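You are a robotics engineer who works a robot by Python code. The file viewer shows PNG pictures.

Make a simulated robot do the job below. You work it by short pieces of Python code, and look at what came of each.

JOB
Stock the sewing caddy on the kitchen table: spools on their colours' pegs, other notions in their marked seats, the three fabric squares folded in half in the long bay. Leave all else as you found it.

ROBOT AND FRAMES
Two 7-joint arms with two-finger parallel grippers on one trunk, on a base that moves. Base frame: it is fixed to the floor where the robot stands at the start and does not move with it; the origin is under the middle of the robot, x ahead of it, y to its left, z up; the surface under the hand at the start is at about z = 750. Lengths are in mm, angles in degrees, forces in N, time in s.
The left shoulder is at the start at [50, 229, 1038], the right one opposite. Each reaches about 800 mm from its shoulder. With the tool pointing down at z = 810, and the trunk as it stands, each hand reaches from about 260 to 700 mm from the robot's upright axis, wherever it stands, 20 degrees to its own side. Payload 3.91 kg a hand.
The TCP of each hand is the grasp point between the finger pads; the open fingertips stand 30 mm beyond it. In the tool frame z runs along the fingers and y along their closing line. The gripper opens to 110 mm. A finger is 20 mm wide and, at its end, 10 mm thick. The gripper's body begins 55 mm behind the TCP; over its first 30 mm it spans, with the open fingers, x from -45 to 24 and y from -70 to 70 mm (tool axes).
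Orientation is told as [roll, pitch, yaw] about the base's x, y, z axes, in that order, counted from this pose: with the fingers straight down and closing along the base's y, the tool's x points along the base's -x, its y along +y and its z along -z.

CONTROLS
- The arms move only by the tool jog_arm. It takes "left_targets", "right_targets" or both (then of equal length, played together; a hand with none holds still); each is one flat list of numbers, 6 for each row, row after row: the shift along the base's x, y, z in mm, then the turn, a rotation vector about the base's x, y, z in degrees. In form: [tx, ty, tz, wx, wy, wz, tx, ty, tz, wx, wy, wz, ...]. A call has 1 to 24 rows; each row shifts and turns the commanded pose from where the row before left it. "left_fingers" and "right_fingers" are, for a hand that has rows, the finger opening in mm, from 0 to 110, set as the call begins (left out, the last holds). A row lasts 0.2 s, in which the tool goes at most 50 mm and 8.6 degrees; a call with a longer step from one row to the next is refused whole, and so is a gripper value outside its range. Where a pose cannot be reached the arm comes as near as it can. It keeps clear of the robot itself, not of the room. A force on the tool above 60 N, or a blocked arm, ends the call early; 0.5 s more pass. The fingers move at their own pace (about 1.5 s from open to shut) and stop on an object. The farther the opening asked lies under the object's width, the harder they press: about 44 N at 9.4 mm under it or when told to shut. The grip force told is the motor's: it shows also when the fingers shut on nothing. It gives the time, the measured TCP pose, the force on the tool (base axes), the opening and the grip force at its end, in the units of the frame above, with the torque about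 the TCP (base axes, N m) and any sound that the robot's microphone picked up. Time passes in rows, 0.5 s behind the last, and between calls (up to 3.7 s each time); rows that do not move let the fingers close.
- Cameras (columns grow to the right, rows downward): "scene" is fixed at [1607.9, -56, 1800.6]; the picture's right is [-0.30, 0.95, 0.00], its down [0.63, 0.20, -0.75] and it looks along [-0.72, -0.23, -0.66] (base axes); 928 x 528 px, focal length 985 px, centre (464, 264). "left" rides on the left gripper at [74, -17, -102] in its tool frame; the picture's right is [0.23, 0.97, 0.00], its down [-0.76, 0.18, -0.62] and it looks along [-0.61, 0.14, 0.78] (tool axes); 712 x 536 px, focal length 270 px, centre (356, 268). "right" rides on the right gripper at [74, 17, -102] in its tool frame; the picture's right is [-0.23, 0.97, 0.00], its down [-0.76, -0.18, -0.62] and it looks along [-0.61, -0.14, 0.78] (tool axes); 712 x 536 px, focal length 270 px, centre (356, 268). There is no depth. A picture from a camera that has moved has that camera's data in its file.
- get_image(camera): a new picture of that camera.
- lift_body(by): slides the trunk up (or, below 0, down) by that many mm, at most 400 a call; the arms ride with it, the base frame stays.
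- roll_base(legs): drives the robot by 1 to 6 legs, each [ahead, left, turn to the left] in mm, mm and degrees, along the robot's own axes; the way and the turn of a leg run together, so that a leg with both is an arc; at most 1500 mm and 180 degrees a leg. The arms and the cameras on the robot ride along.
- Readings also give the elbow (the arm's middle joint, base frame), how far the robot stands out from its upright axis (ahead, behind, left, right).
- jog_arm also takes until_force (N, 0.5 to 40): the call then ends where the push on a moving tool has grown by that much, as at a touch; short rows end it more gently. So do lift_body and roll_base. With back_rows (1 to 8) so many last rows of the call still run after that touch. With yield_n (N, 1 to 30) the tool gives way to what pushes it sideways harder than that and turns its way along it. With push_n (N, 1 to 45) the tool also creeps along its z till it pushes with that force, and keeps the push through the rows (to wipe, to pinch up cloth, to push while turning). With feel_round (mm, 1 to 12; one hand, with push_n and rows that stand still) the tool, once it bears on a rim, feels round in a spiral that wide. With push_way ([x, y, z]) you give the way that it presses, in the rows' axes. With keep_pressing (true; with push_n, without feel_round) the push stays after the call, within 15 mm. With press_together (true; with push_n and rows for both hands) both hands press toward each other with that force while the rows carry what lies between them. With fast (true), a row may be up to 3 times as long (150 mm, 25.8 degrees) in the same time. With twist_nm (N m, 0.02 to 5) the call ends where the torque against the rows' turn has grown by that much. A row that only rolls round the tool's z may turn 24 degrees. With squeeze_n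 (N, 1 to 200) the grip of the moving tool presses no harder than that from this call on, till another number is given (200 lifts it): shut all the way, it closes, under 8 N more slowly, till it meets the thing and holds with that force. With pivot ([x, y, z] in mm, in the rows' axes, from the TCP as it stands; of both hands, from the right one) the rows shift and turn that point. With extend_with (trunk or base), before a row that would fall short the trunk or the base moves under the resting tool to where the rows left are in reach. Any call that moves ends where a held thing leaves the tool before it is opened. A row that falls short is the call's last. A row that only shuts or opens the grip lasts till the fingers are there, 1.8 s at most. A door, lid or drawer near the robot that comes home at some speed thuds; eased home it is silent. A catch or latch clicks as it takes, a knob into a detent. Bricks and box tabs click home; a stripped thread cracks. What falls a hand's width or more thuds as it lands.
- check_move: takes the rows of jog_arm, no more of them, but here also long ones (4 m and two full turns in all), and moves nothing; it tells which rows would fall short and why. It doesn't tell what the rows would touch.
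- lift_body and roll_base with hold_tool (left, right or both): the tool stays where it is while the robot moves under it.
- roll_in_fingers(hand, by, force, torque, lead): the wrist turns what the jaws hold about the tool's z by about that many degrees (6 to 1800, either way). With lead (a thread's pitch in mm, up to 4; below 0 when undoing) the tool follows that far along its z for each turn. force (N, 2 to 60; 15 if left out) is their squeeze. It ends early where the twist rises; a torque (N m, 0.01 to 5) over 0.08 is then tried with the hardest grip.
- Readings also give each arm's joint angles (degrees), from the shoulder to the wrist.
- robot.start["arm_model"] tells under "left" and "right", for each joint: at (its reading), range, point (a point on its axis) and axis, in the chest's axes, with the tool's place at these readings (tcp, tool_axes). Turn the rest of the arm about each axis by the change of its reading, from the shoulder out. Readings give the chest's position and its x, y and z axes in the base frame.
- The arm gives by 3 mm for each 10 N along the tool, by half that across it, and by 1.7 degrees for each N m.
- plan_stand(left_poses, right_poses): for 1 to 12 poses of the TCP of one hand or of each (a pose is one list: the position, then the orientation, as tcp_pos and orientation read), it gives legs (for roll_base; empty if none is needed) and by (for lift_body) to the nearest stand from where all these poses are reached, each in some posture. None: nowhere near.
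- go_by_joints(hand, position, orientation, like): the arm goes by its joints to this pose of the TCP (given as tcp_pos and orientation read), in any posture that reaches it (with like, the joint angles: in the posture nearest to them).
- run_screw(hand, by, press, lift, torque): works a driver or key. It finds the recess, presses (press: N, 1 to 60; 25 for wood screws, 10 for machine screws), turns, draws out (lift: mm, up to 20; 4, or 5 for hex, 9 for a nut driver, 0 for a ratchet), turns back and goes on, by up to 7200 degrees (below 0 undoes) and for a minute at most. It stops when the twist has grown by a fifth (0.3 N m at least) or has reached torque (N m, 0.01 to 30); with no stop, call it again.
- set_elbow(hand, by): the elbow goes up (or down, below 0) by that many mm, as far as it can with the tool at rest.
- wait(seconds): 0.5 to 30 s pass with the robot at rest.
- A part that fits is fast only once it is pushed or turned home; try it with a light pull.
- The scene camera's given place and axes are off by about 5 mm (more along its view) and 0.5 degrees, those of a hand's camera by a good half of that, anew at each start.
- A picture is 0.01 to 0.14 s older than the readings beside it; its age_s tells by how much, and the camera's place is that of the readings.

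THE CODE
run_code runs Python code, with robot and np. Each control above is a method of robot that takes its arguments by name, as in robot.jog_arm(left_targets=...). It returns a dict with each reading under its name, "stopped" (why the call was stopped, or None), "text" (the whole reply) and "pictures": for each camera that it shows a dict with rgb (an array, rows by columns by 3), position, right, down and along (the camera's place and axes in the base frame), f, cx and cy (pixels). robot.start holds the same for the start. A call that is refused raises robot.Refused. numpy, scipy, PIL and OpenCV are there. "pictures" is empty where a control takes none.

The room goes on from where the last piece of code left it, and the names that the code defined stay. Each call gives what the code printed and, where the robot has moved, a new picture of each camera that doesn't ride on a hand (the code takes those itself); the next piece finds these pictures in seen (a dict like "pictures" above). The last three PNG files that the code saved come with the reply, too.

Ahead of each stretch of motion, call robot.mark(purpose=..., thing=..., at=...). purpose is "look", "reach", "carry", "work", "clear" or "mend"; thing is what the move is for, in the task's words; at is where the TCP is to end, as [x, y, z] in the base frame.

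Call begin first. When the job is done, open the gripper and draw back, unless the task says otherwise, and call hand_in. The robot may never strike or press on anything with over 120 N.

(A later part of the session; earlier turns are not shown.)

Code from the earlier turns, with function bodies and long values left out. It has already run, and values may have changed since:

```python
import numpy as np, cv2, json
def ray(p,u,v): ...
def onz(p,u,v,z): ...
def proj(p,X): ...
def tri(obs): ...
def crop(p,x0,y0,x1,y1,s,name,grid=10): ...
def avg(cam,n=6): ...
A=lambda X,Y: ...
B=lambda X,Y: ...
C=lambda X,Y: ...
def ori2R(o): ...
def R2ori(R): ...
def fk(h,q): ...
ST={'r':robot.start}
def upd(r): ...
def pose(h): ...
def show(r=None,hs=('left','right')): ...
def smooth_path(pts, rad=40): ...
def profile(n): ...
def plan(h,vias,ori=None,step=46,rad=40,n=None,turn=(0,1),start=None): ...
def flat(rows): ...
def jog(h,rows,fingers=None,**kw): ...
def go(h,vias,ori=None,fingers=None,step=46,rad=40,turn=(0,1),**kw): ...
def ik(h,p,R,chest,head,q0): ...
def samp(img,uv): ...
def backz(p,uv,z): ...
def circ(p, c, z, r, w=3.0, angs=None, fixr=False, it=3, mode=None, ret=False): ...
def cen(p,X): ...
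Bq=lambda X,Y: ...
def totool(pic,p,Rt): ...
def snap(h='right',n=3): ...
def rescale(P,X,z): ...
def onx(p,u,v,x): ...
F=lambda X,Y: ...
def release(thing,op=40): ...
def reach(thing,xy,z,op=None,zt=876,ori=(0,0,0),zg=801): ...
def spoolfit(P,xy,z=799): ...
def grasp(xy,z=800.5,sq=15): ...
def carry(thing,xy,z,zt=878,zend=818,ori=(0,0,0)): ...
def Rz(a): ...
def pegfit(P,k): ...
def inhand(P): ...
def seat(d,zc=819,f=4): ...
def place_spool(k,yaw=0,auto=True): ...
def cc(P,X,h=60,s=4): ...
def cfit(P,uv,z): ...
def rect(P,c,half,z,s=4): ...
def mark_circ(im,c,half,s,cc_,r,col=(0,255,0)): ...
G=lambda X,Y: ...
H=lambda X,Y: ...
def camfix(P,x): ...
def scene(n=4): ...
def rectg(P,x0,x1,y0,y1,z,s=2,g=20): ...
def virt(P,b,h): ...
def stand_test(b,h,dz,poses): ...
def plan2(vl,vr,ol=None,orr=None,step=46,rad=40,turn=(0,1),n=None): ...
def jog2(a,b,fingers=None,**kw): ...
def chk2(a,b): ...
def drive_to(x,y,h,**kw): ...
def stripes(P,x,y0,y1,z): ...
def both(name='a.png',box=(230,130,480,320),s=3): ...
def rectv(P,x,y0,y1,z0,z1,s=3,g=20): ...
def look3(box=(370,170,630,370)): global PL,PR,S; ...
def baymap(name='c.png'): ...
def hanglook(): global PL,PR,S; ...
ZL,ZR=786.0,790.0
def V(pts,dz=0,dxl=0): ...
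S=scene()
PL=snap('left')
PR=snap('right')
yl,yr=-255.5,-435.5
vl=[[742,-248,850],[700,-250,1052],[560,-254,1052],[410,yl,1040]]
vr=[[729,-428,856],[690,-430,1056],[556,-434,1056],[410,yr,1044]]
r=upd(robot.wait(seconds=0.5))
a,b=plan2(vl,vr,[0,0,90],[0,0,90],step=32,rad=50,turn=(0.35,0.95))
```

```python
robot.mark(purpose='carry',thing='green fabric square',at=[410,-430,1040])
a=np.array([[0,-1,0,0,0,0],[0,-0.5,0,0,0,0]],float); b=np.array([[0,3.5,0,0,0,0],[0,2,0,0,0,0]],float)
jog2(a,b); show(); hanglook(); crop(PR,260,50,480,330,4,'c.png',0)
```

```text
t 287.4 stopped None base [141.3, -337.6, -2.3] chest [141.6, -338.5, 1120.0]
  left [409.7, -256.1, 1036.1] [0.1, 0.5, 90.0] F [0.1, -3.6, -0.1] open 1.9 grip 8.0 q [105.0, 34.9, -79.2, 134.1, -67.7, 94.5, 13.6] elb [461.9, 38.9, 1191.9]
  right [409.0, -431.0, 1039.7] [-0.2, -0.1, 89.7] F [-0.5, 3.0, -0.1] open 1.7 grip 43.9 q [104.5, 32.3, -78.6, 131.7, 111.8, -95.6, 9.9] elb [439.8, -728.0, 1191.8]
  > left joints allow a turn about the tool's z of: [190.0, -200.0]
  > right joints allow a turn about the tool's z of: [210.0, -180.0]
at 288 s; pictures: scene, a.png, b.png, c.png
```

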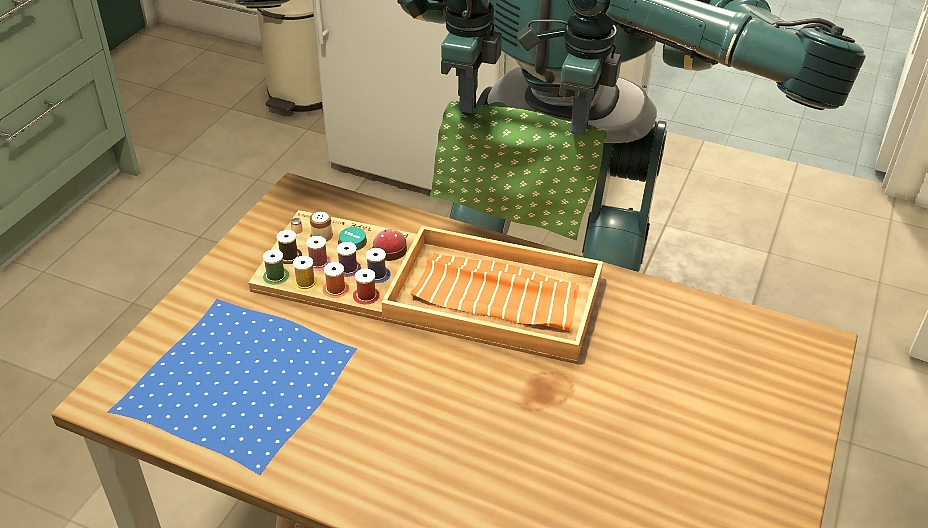

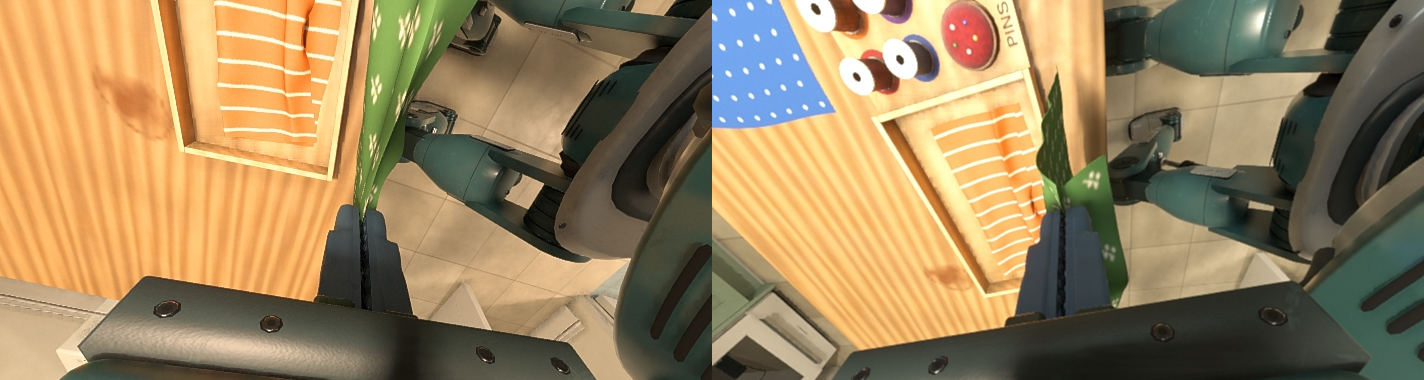

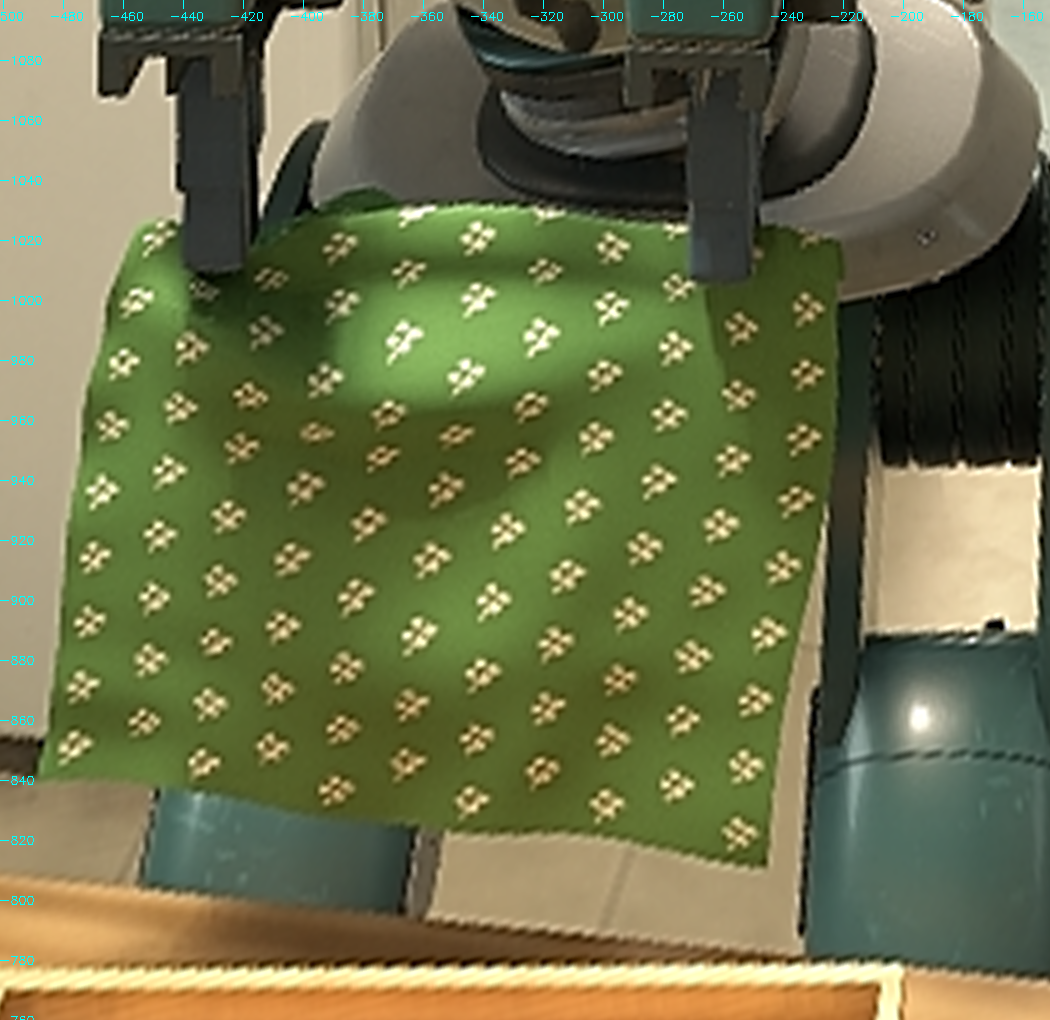

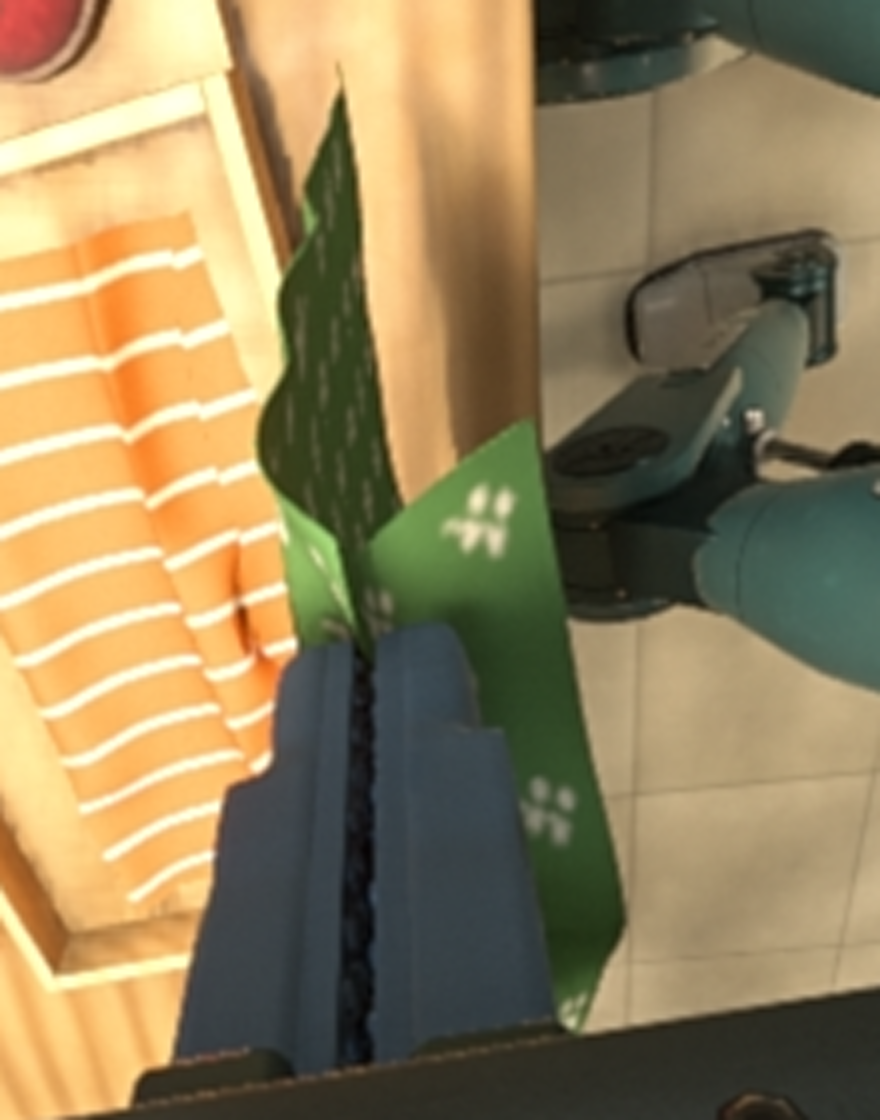

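```python
yl,yr=-258.0,-428.5
a,b=plan2([[409,yl,1012]],[[409,yr,994]],[0,0,90],[0,0,90],step=18)
print(chk2(a,b))
robot.mark(purpose='carry',thing='green fabric square',at=[409,yr,994])
jog2(a,b); show(); hanglook(); crop(PR,260,50,480,330,4,'c.png',0)
```

```text
every row is in reach
t 289.0 stopped None base [141.3, -337.6, -2.3] chest [141.8, -338.6, 1119.1]
  left [409.6, -257.8, 1011.4] [0.1, -0.1, 90.0] F [0.0, -1.0, -0.3] open 1.9 grip 8.6 q [102.4, 34.2, -82.0, 135.4, -71.9, 93.1, 14.6] elb [467.0, 36.1, 1180.0]
  right [409.5, -428.3, 993.7] [0.3, 0.2, 90.1] F [-0.4, 0.6, 0.3] open 1.7 grip 44.5 q [100.4, 31.8, -84.6, 134.0, 104.2, -91.8, 10.5] elb [445.9, -725.9, 1170.0]
  > left joints allow a turn about the tool's z of: [190.0, -210.0]
  > right joints allow a turn about the tool's z of: [210.0, -180.0]
at 289 s; pictures: scene, a.png, b.png, c.png
```

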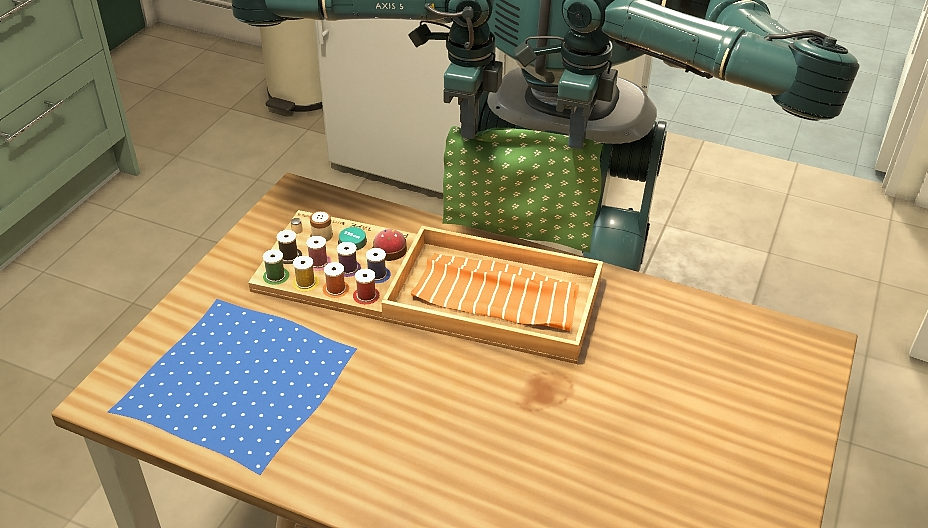

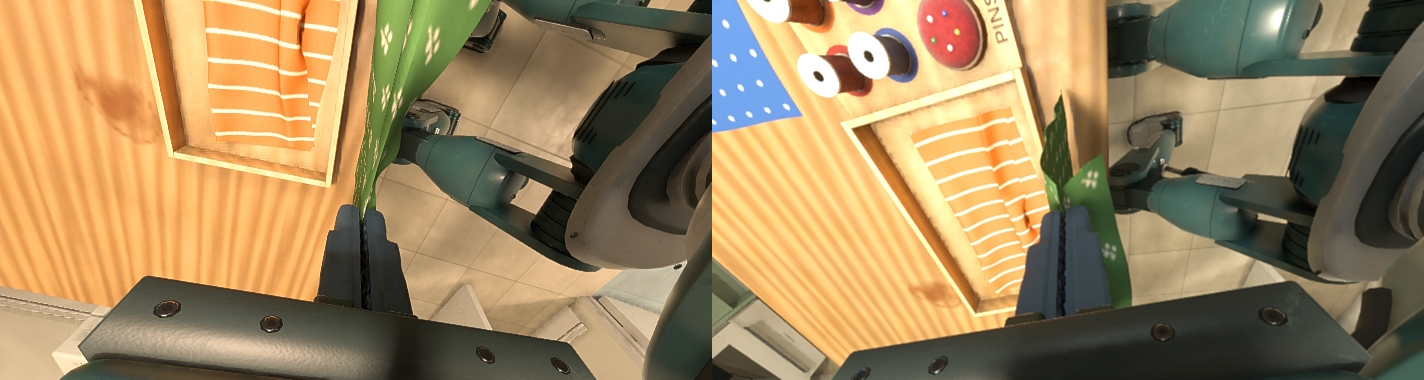

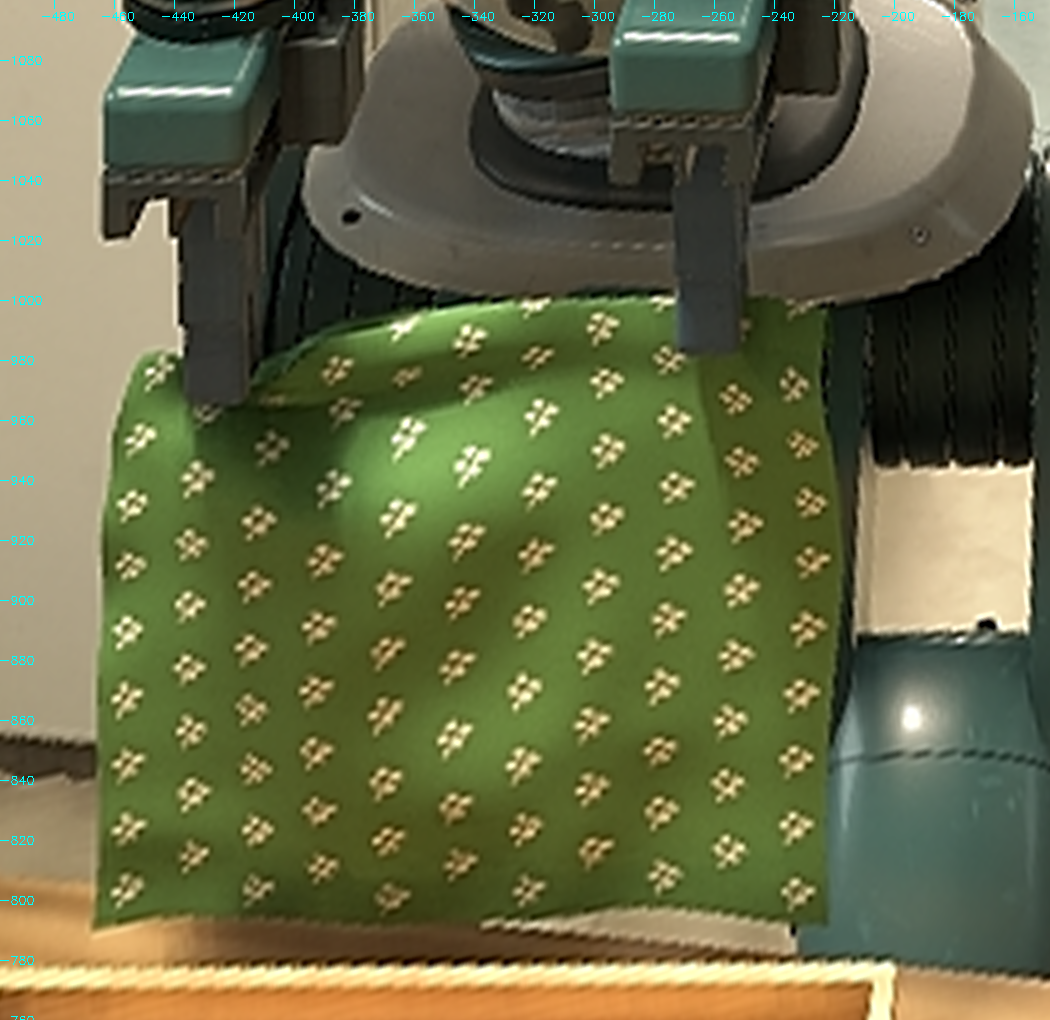

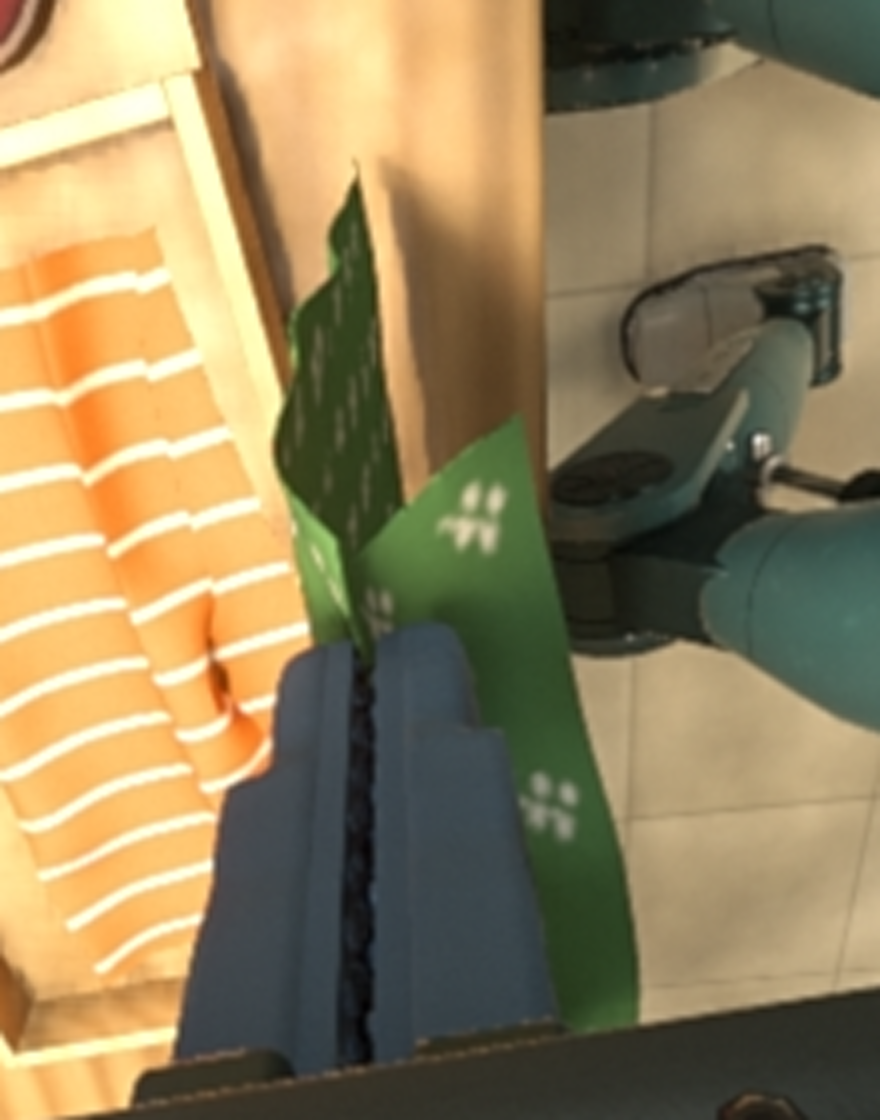

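```python
yl,yr=-258.0,-429.0
P=[(409,198),(470,178),(553,142),(599,102),(594,82)]
vl=[[x,yl,ZL+h] for x,h in P]; vr=[[x,yr,ZR+h-20] for x,h in P]
a,b=plan2(vl,vr,[0,0,90],[0,0,90],step=18,rad=10)
print(len(a),chk2(a,b))
robot.mark(purpose='carry',thing='green fabric square',at=vr[-1])
jog2(a,b); show(); look3(); baymap()
```

```text
17 every row is in reach
t 293.0 stopped None base [141.3, -337.6, -2.3] chest [141.8, -338.6, 1118.6]
  left [593.5, -258.6, 868.3] [-0.2, -0.5, 90.0] F [0.2, 0.0, 0.2] open 1.9 grip 8.3 q [86.6, 30.2, -96.6, 99.7, -94.7, 82.7, -17.8] elb [483.1, 15.9, 1100.1]
  right [593.4, -428.9, 852.1] [-0.2, 0.2, 90.0] F [-0.3, -0.8, 0.1] open 1.7 grip 43.4 q [85.0, 25.5, -97.4, 95.4, 84.3, -81.1, -21.7] elb [464.9, -696.0, 1091.1]
  > left joints allow a turn about the tool's z of: [150.0, -190.0]
  > right joints allow a turn about the tool's z of: [190.0, -150.0]
at 293 s; pictures: scene, a.png, b.png, c.png
```

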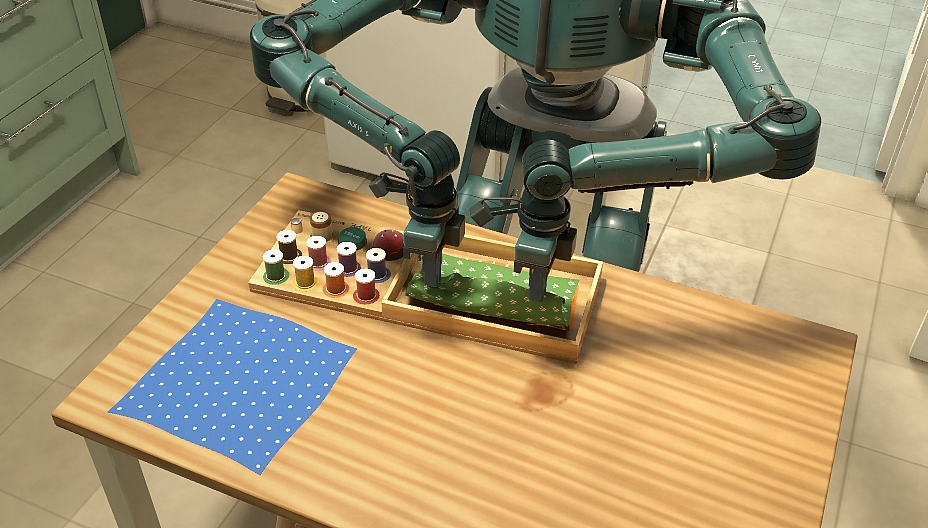

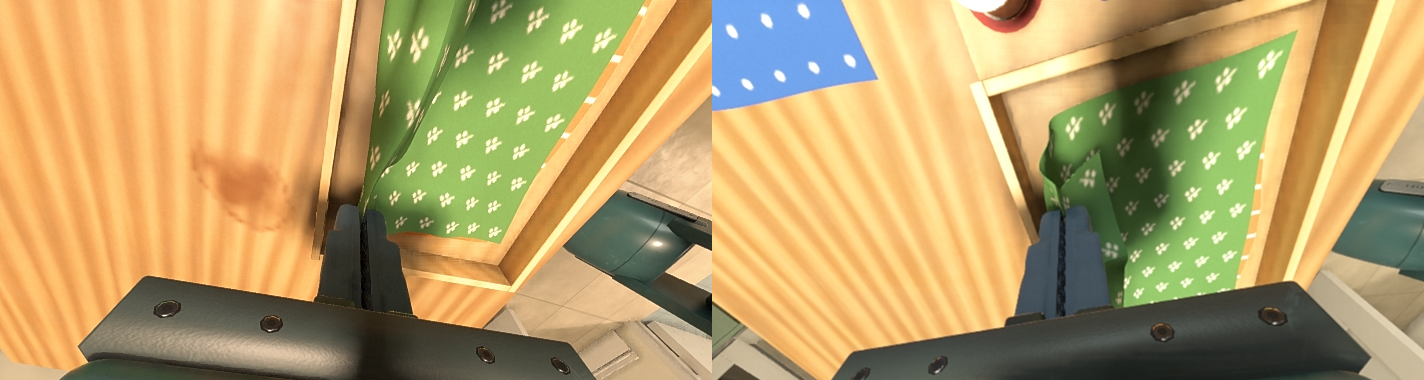

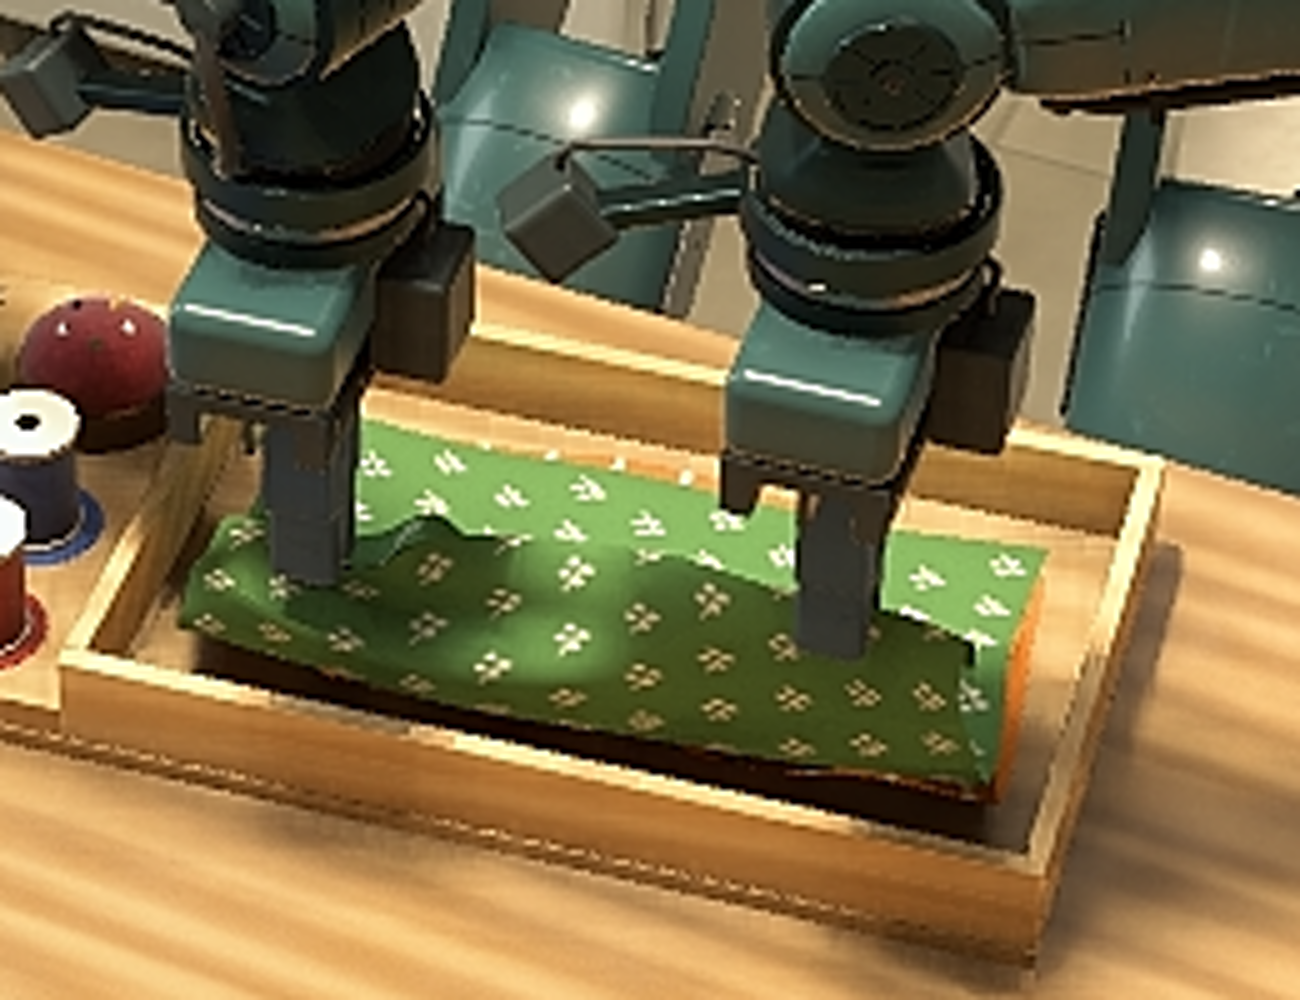

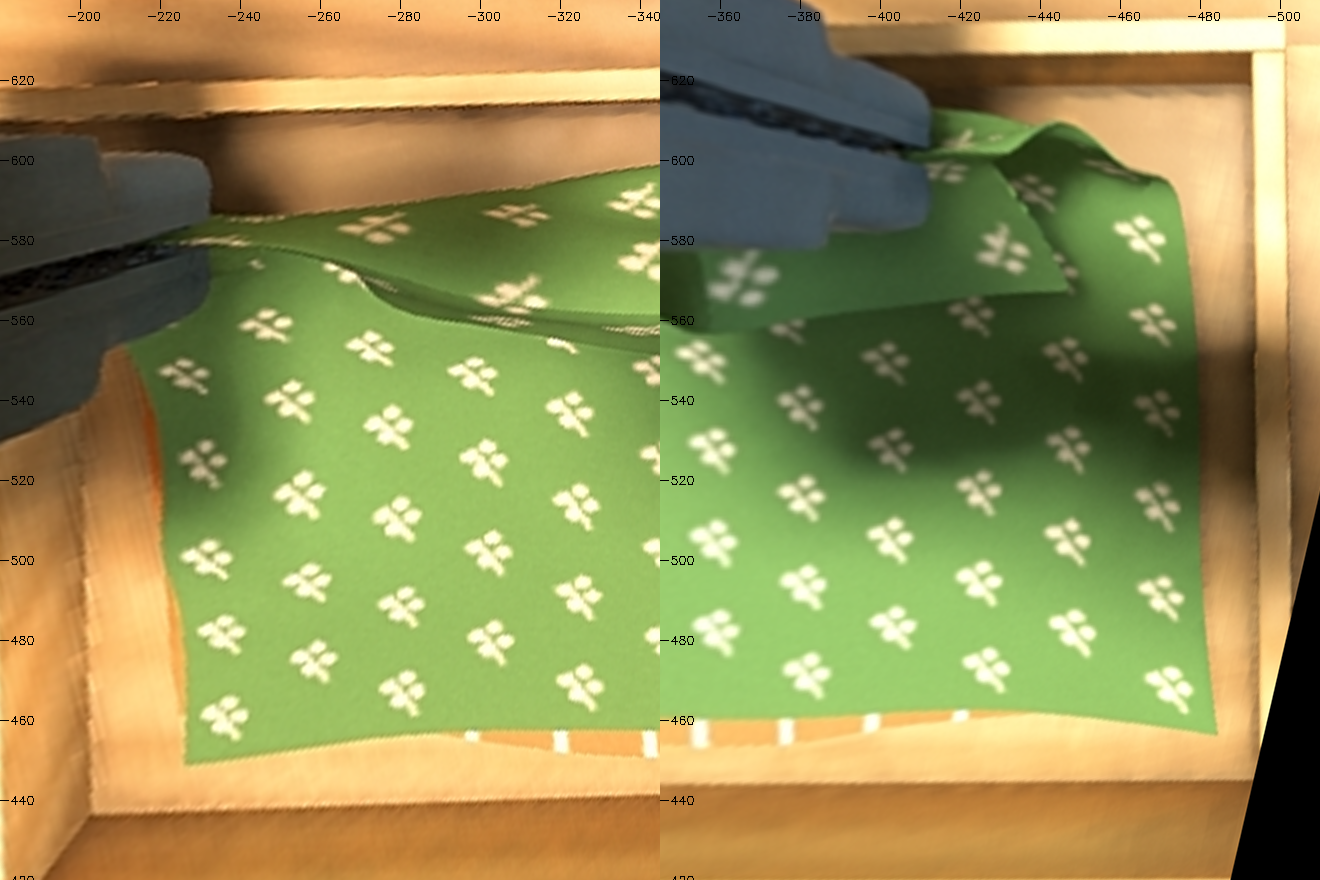

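```python
vl=[[556,yl,ZL+68],[514,yl,ZL+38]]; vr=[[566,yr,ZR+56],[529,yr,ZR+38]]
a,b=plan2(vl,vr,[0,0,90],[0,0,90],step=14,rad=20)
print(len(a),chk2(a,b))
robot.mark(purpose='work',thing='green fabric square',at=vr[-1])
jog2(a,b); show(); look3(); baymap()
```

```text
9 every row is in reach
t 295.2 stopped None base [141.3, -337.6, -2.3] chest [141.8, -338.7, 1118.6]
  left [514.0, -257.5, 823.9] [0.0, 0.1, 90.0] F [0.3, 0.9, 0.1] open 1.9 grip 8.8 q [81.2, 33.8, -100.5, 115.1, -103.4, 79.2, -4.6] elb [471.1, 34.1, 1074.0]
  right [528.7, -429.8, 828.0] [0.0, -0.2, 90.0] F [-0.3, -1.1, 0.0] open 1.7 grip 43.8 q [81.8, 29.5, -99.5, 109.1, 78.6, -79.5, -11.0] elb [452.9, -716.0, 1075.1]
  > left joints allow a turn about the tool's z of: [170.0, -180.0]
  > right joints allow a turn about the tool's z of: [200.0, -160.0]
at 295 s; pictures: scene, a.png, b.png, c.png
```

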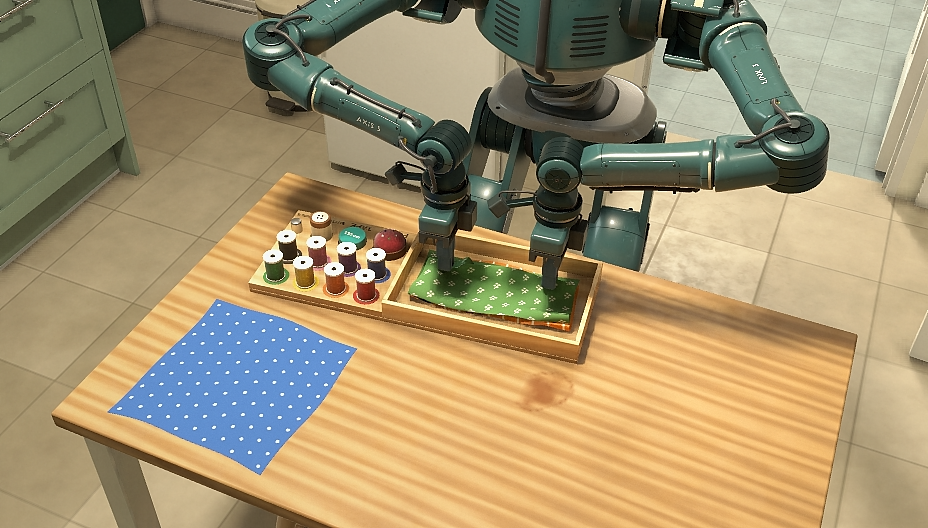

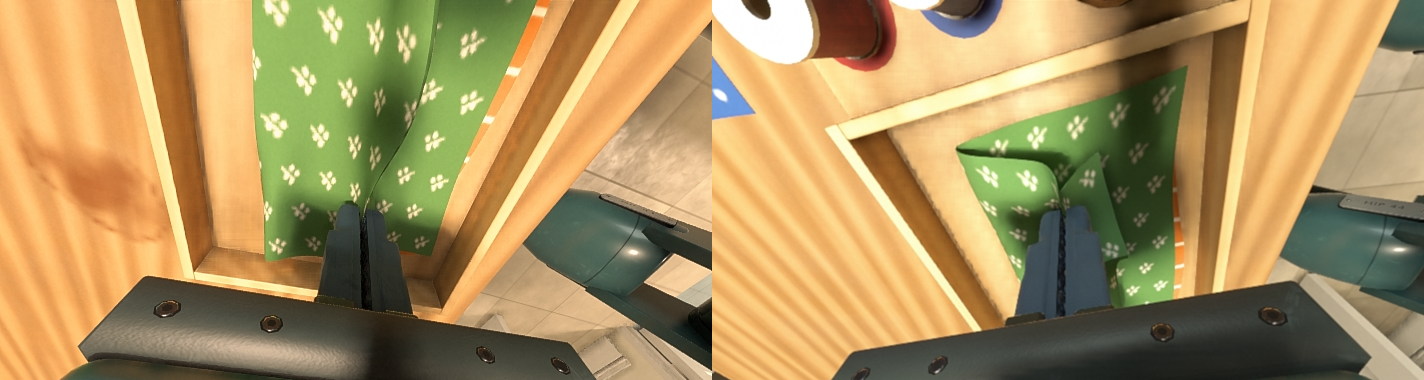

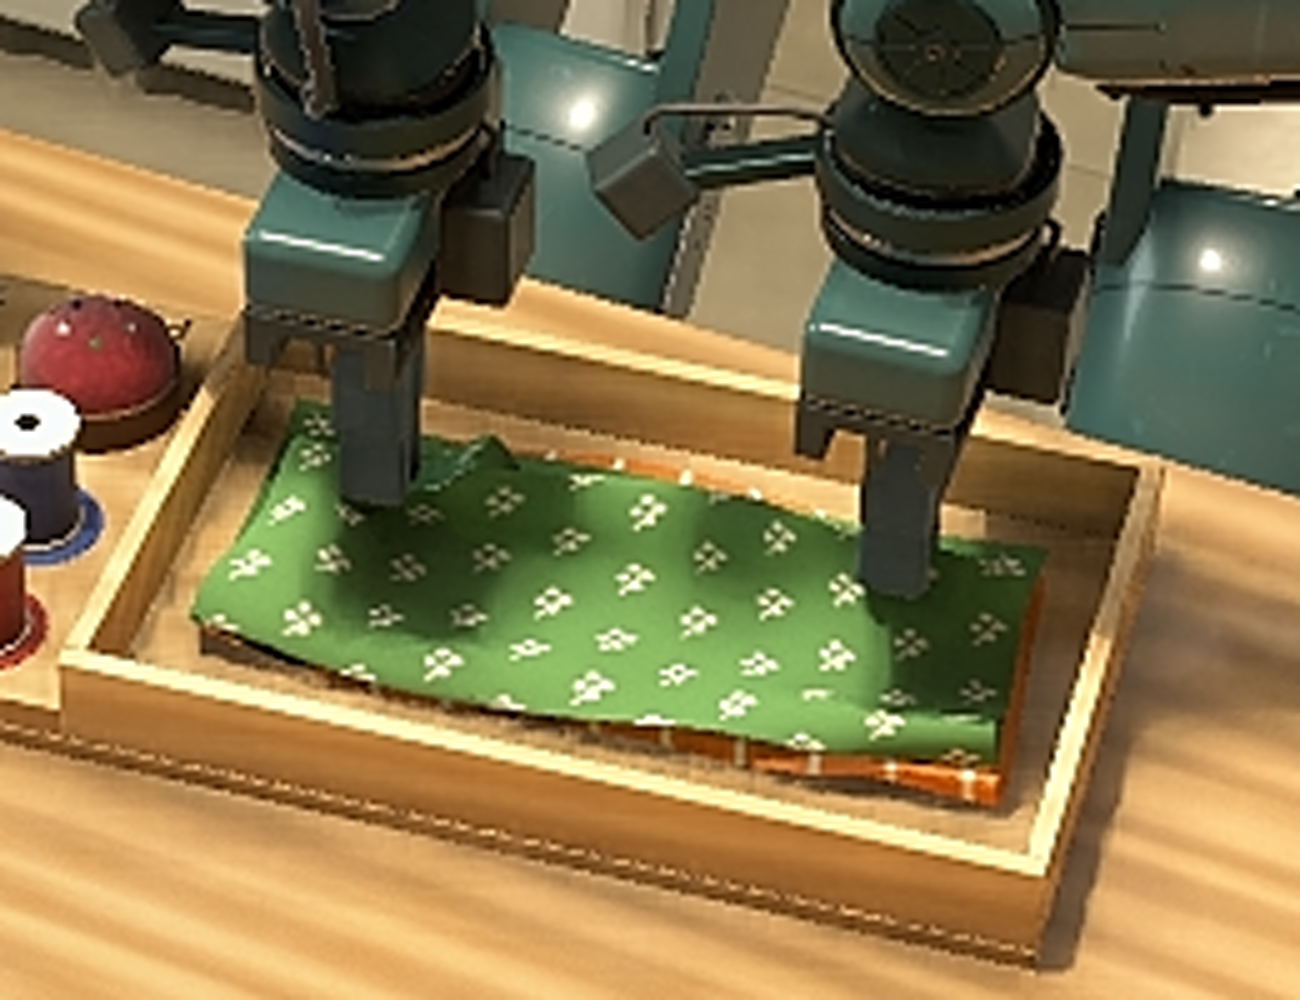

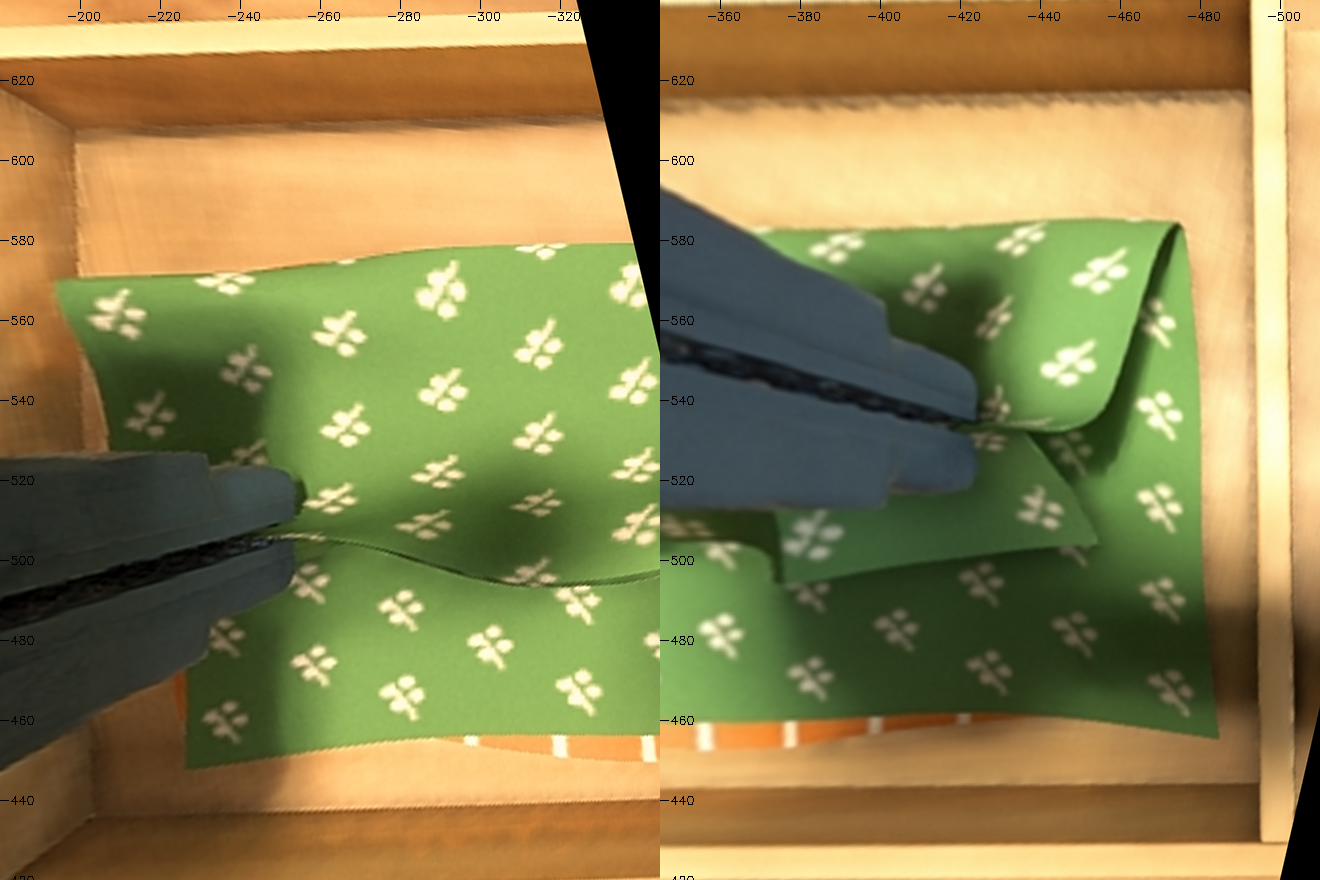

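```python
crop(PL,300,0,520,280,4,'a.png',0)
crop(PR,320,130,500,310,5,'b.png',0)
crop(S,410,240,590,330,7,'c.png',0)
print(PL['position'],PR['position'])
```

```text
[ 530.8 -331.   926.2] [ 511.2 -503.2  930.9]
at 295 s; pictures: a.png, b.png, c.png
```

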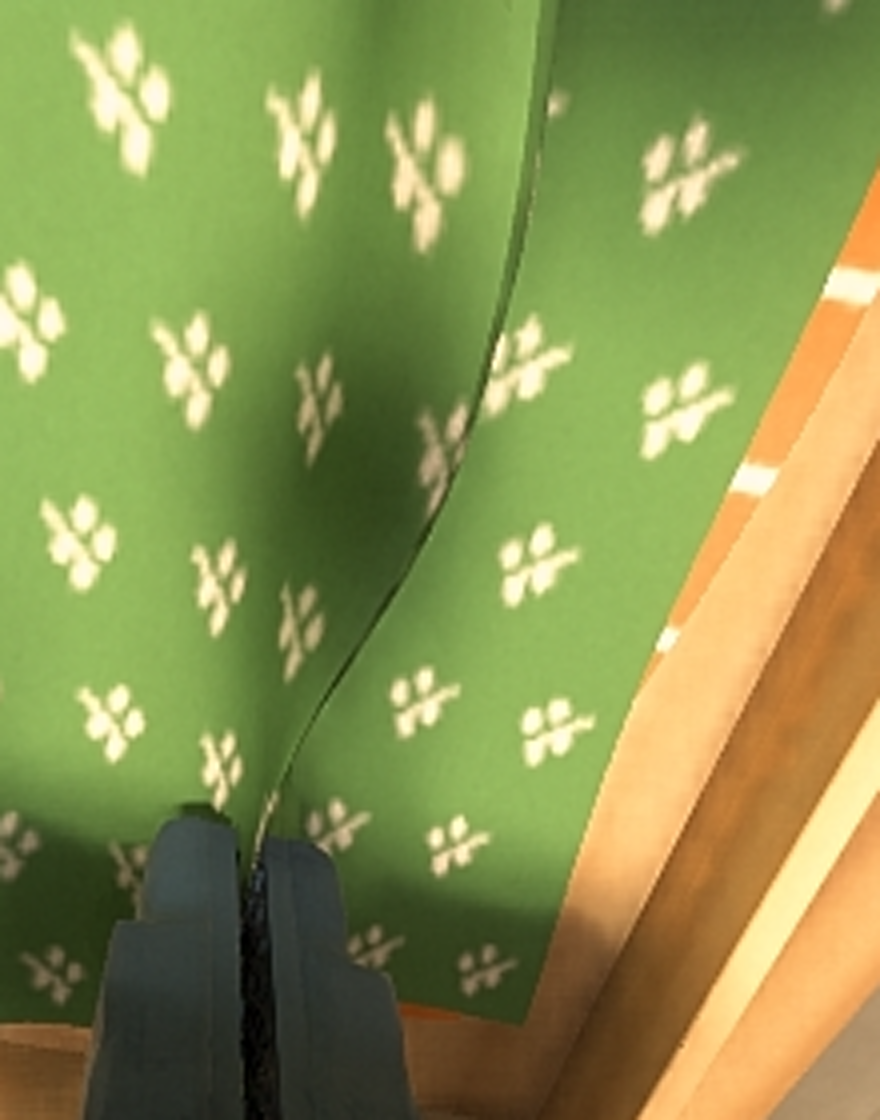

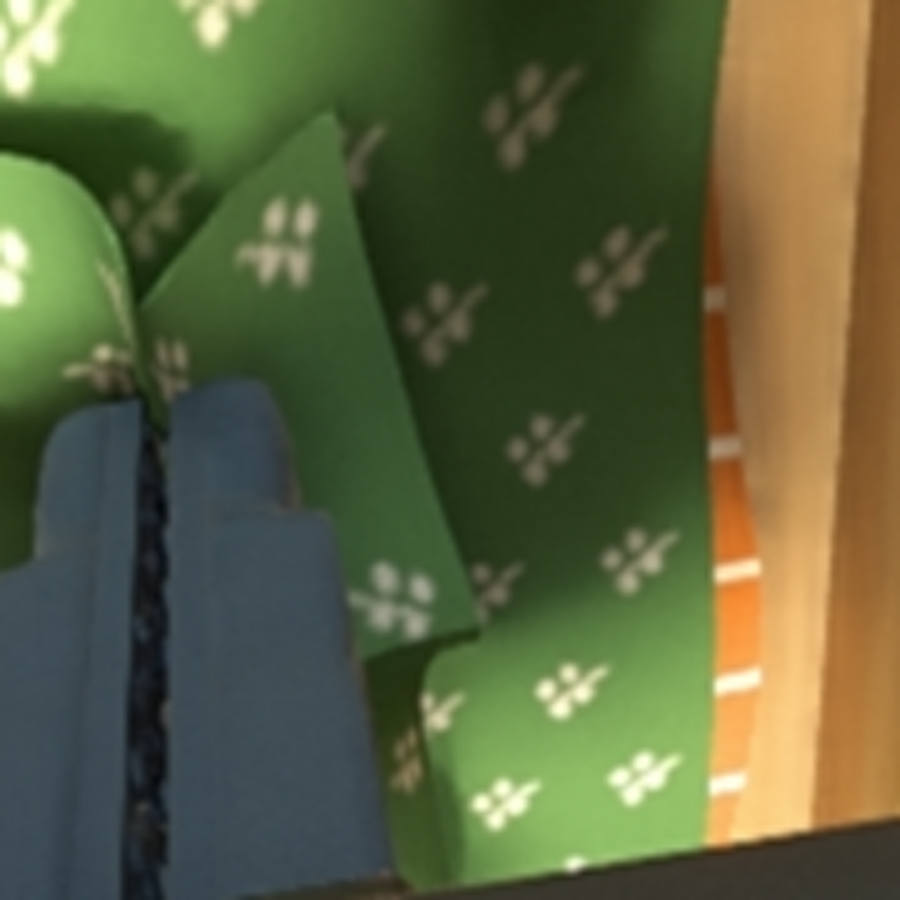

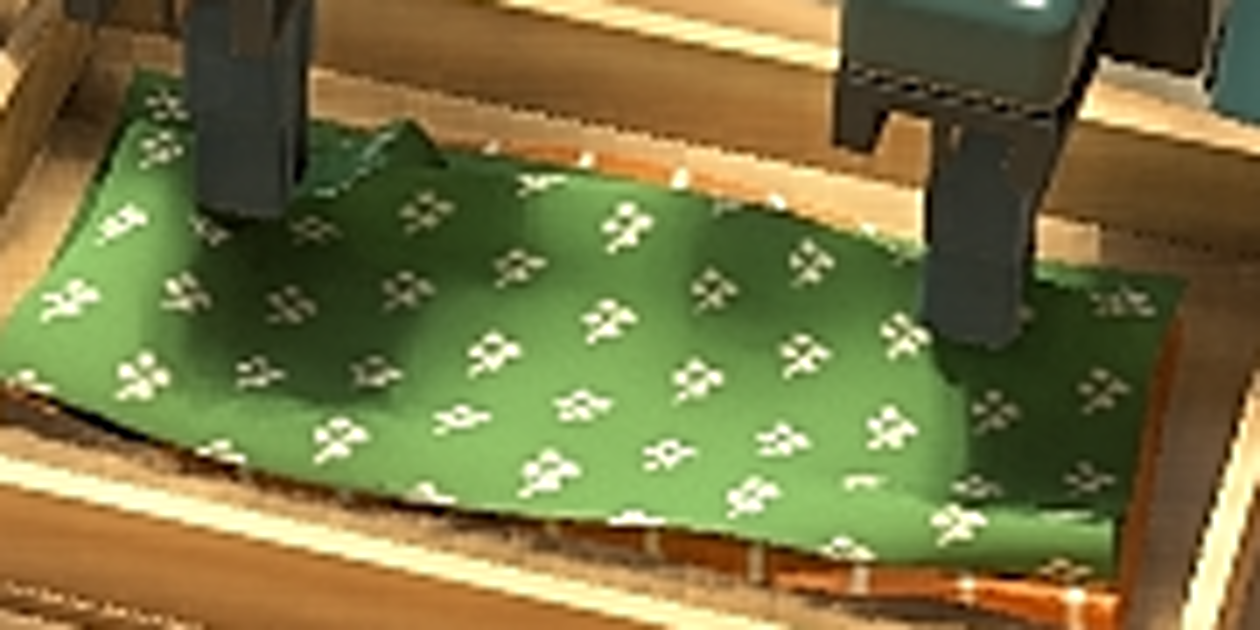

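```python
a=np.array([[5,0,-2],[7,0,-7],[5,0,-10],[2,0,-9],[0,0,-4]],float); b=a.copy(); b[:,0]*=0.85
a=np.hstack([a,np.zeros((5,3))]); b=np.hstack([b,np.zeros((5,3))])
robot.mark(purpose='work',thing='green fabric square',at=[545,yr,ZR+6])
jog2(a,b); show(); look3(); baymap()
```

```text
t 296.7 stopped None base [141.3, -337.6, -2.3] chest [141.7, -338.5, 1120.5]
  left [533.4, -257.3, 791.8] [0.0, 0.1, 90.0] F [0.0, 0.3, 0.0] open 1.9 grip 8.6 q [78.0, 32.2, -102.1, 108.5, -105.9, 75.9, -8.5] elb [472.0, 27.0, 1059.9]
  right [545.2, -429.1, 795.6] [-0.1, -0.1, 90.0] F [-0.3, -0.7, 0.5] open 1.7 grip 44.1 q [79.1, 27.6, -101.8, 103.0, 76.4, -75.9, -14.1] elb [455.8, -705.9, 1061.9]
  > left joints allow a turn about the tool's z of: [160.0, -200.0]
  > right joints allow a turn about the tool's z of: [190.0, -160.0]
at 297 s; pictures: scene, a.png, b.png, c.png
```

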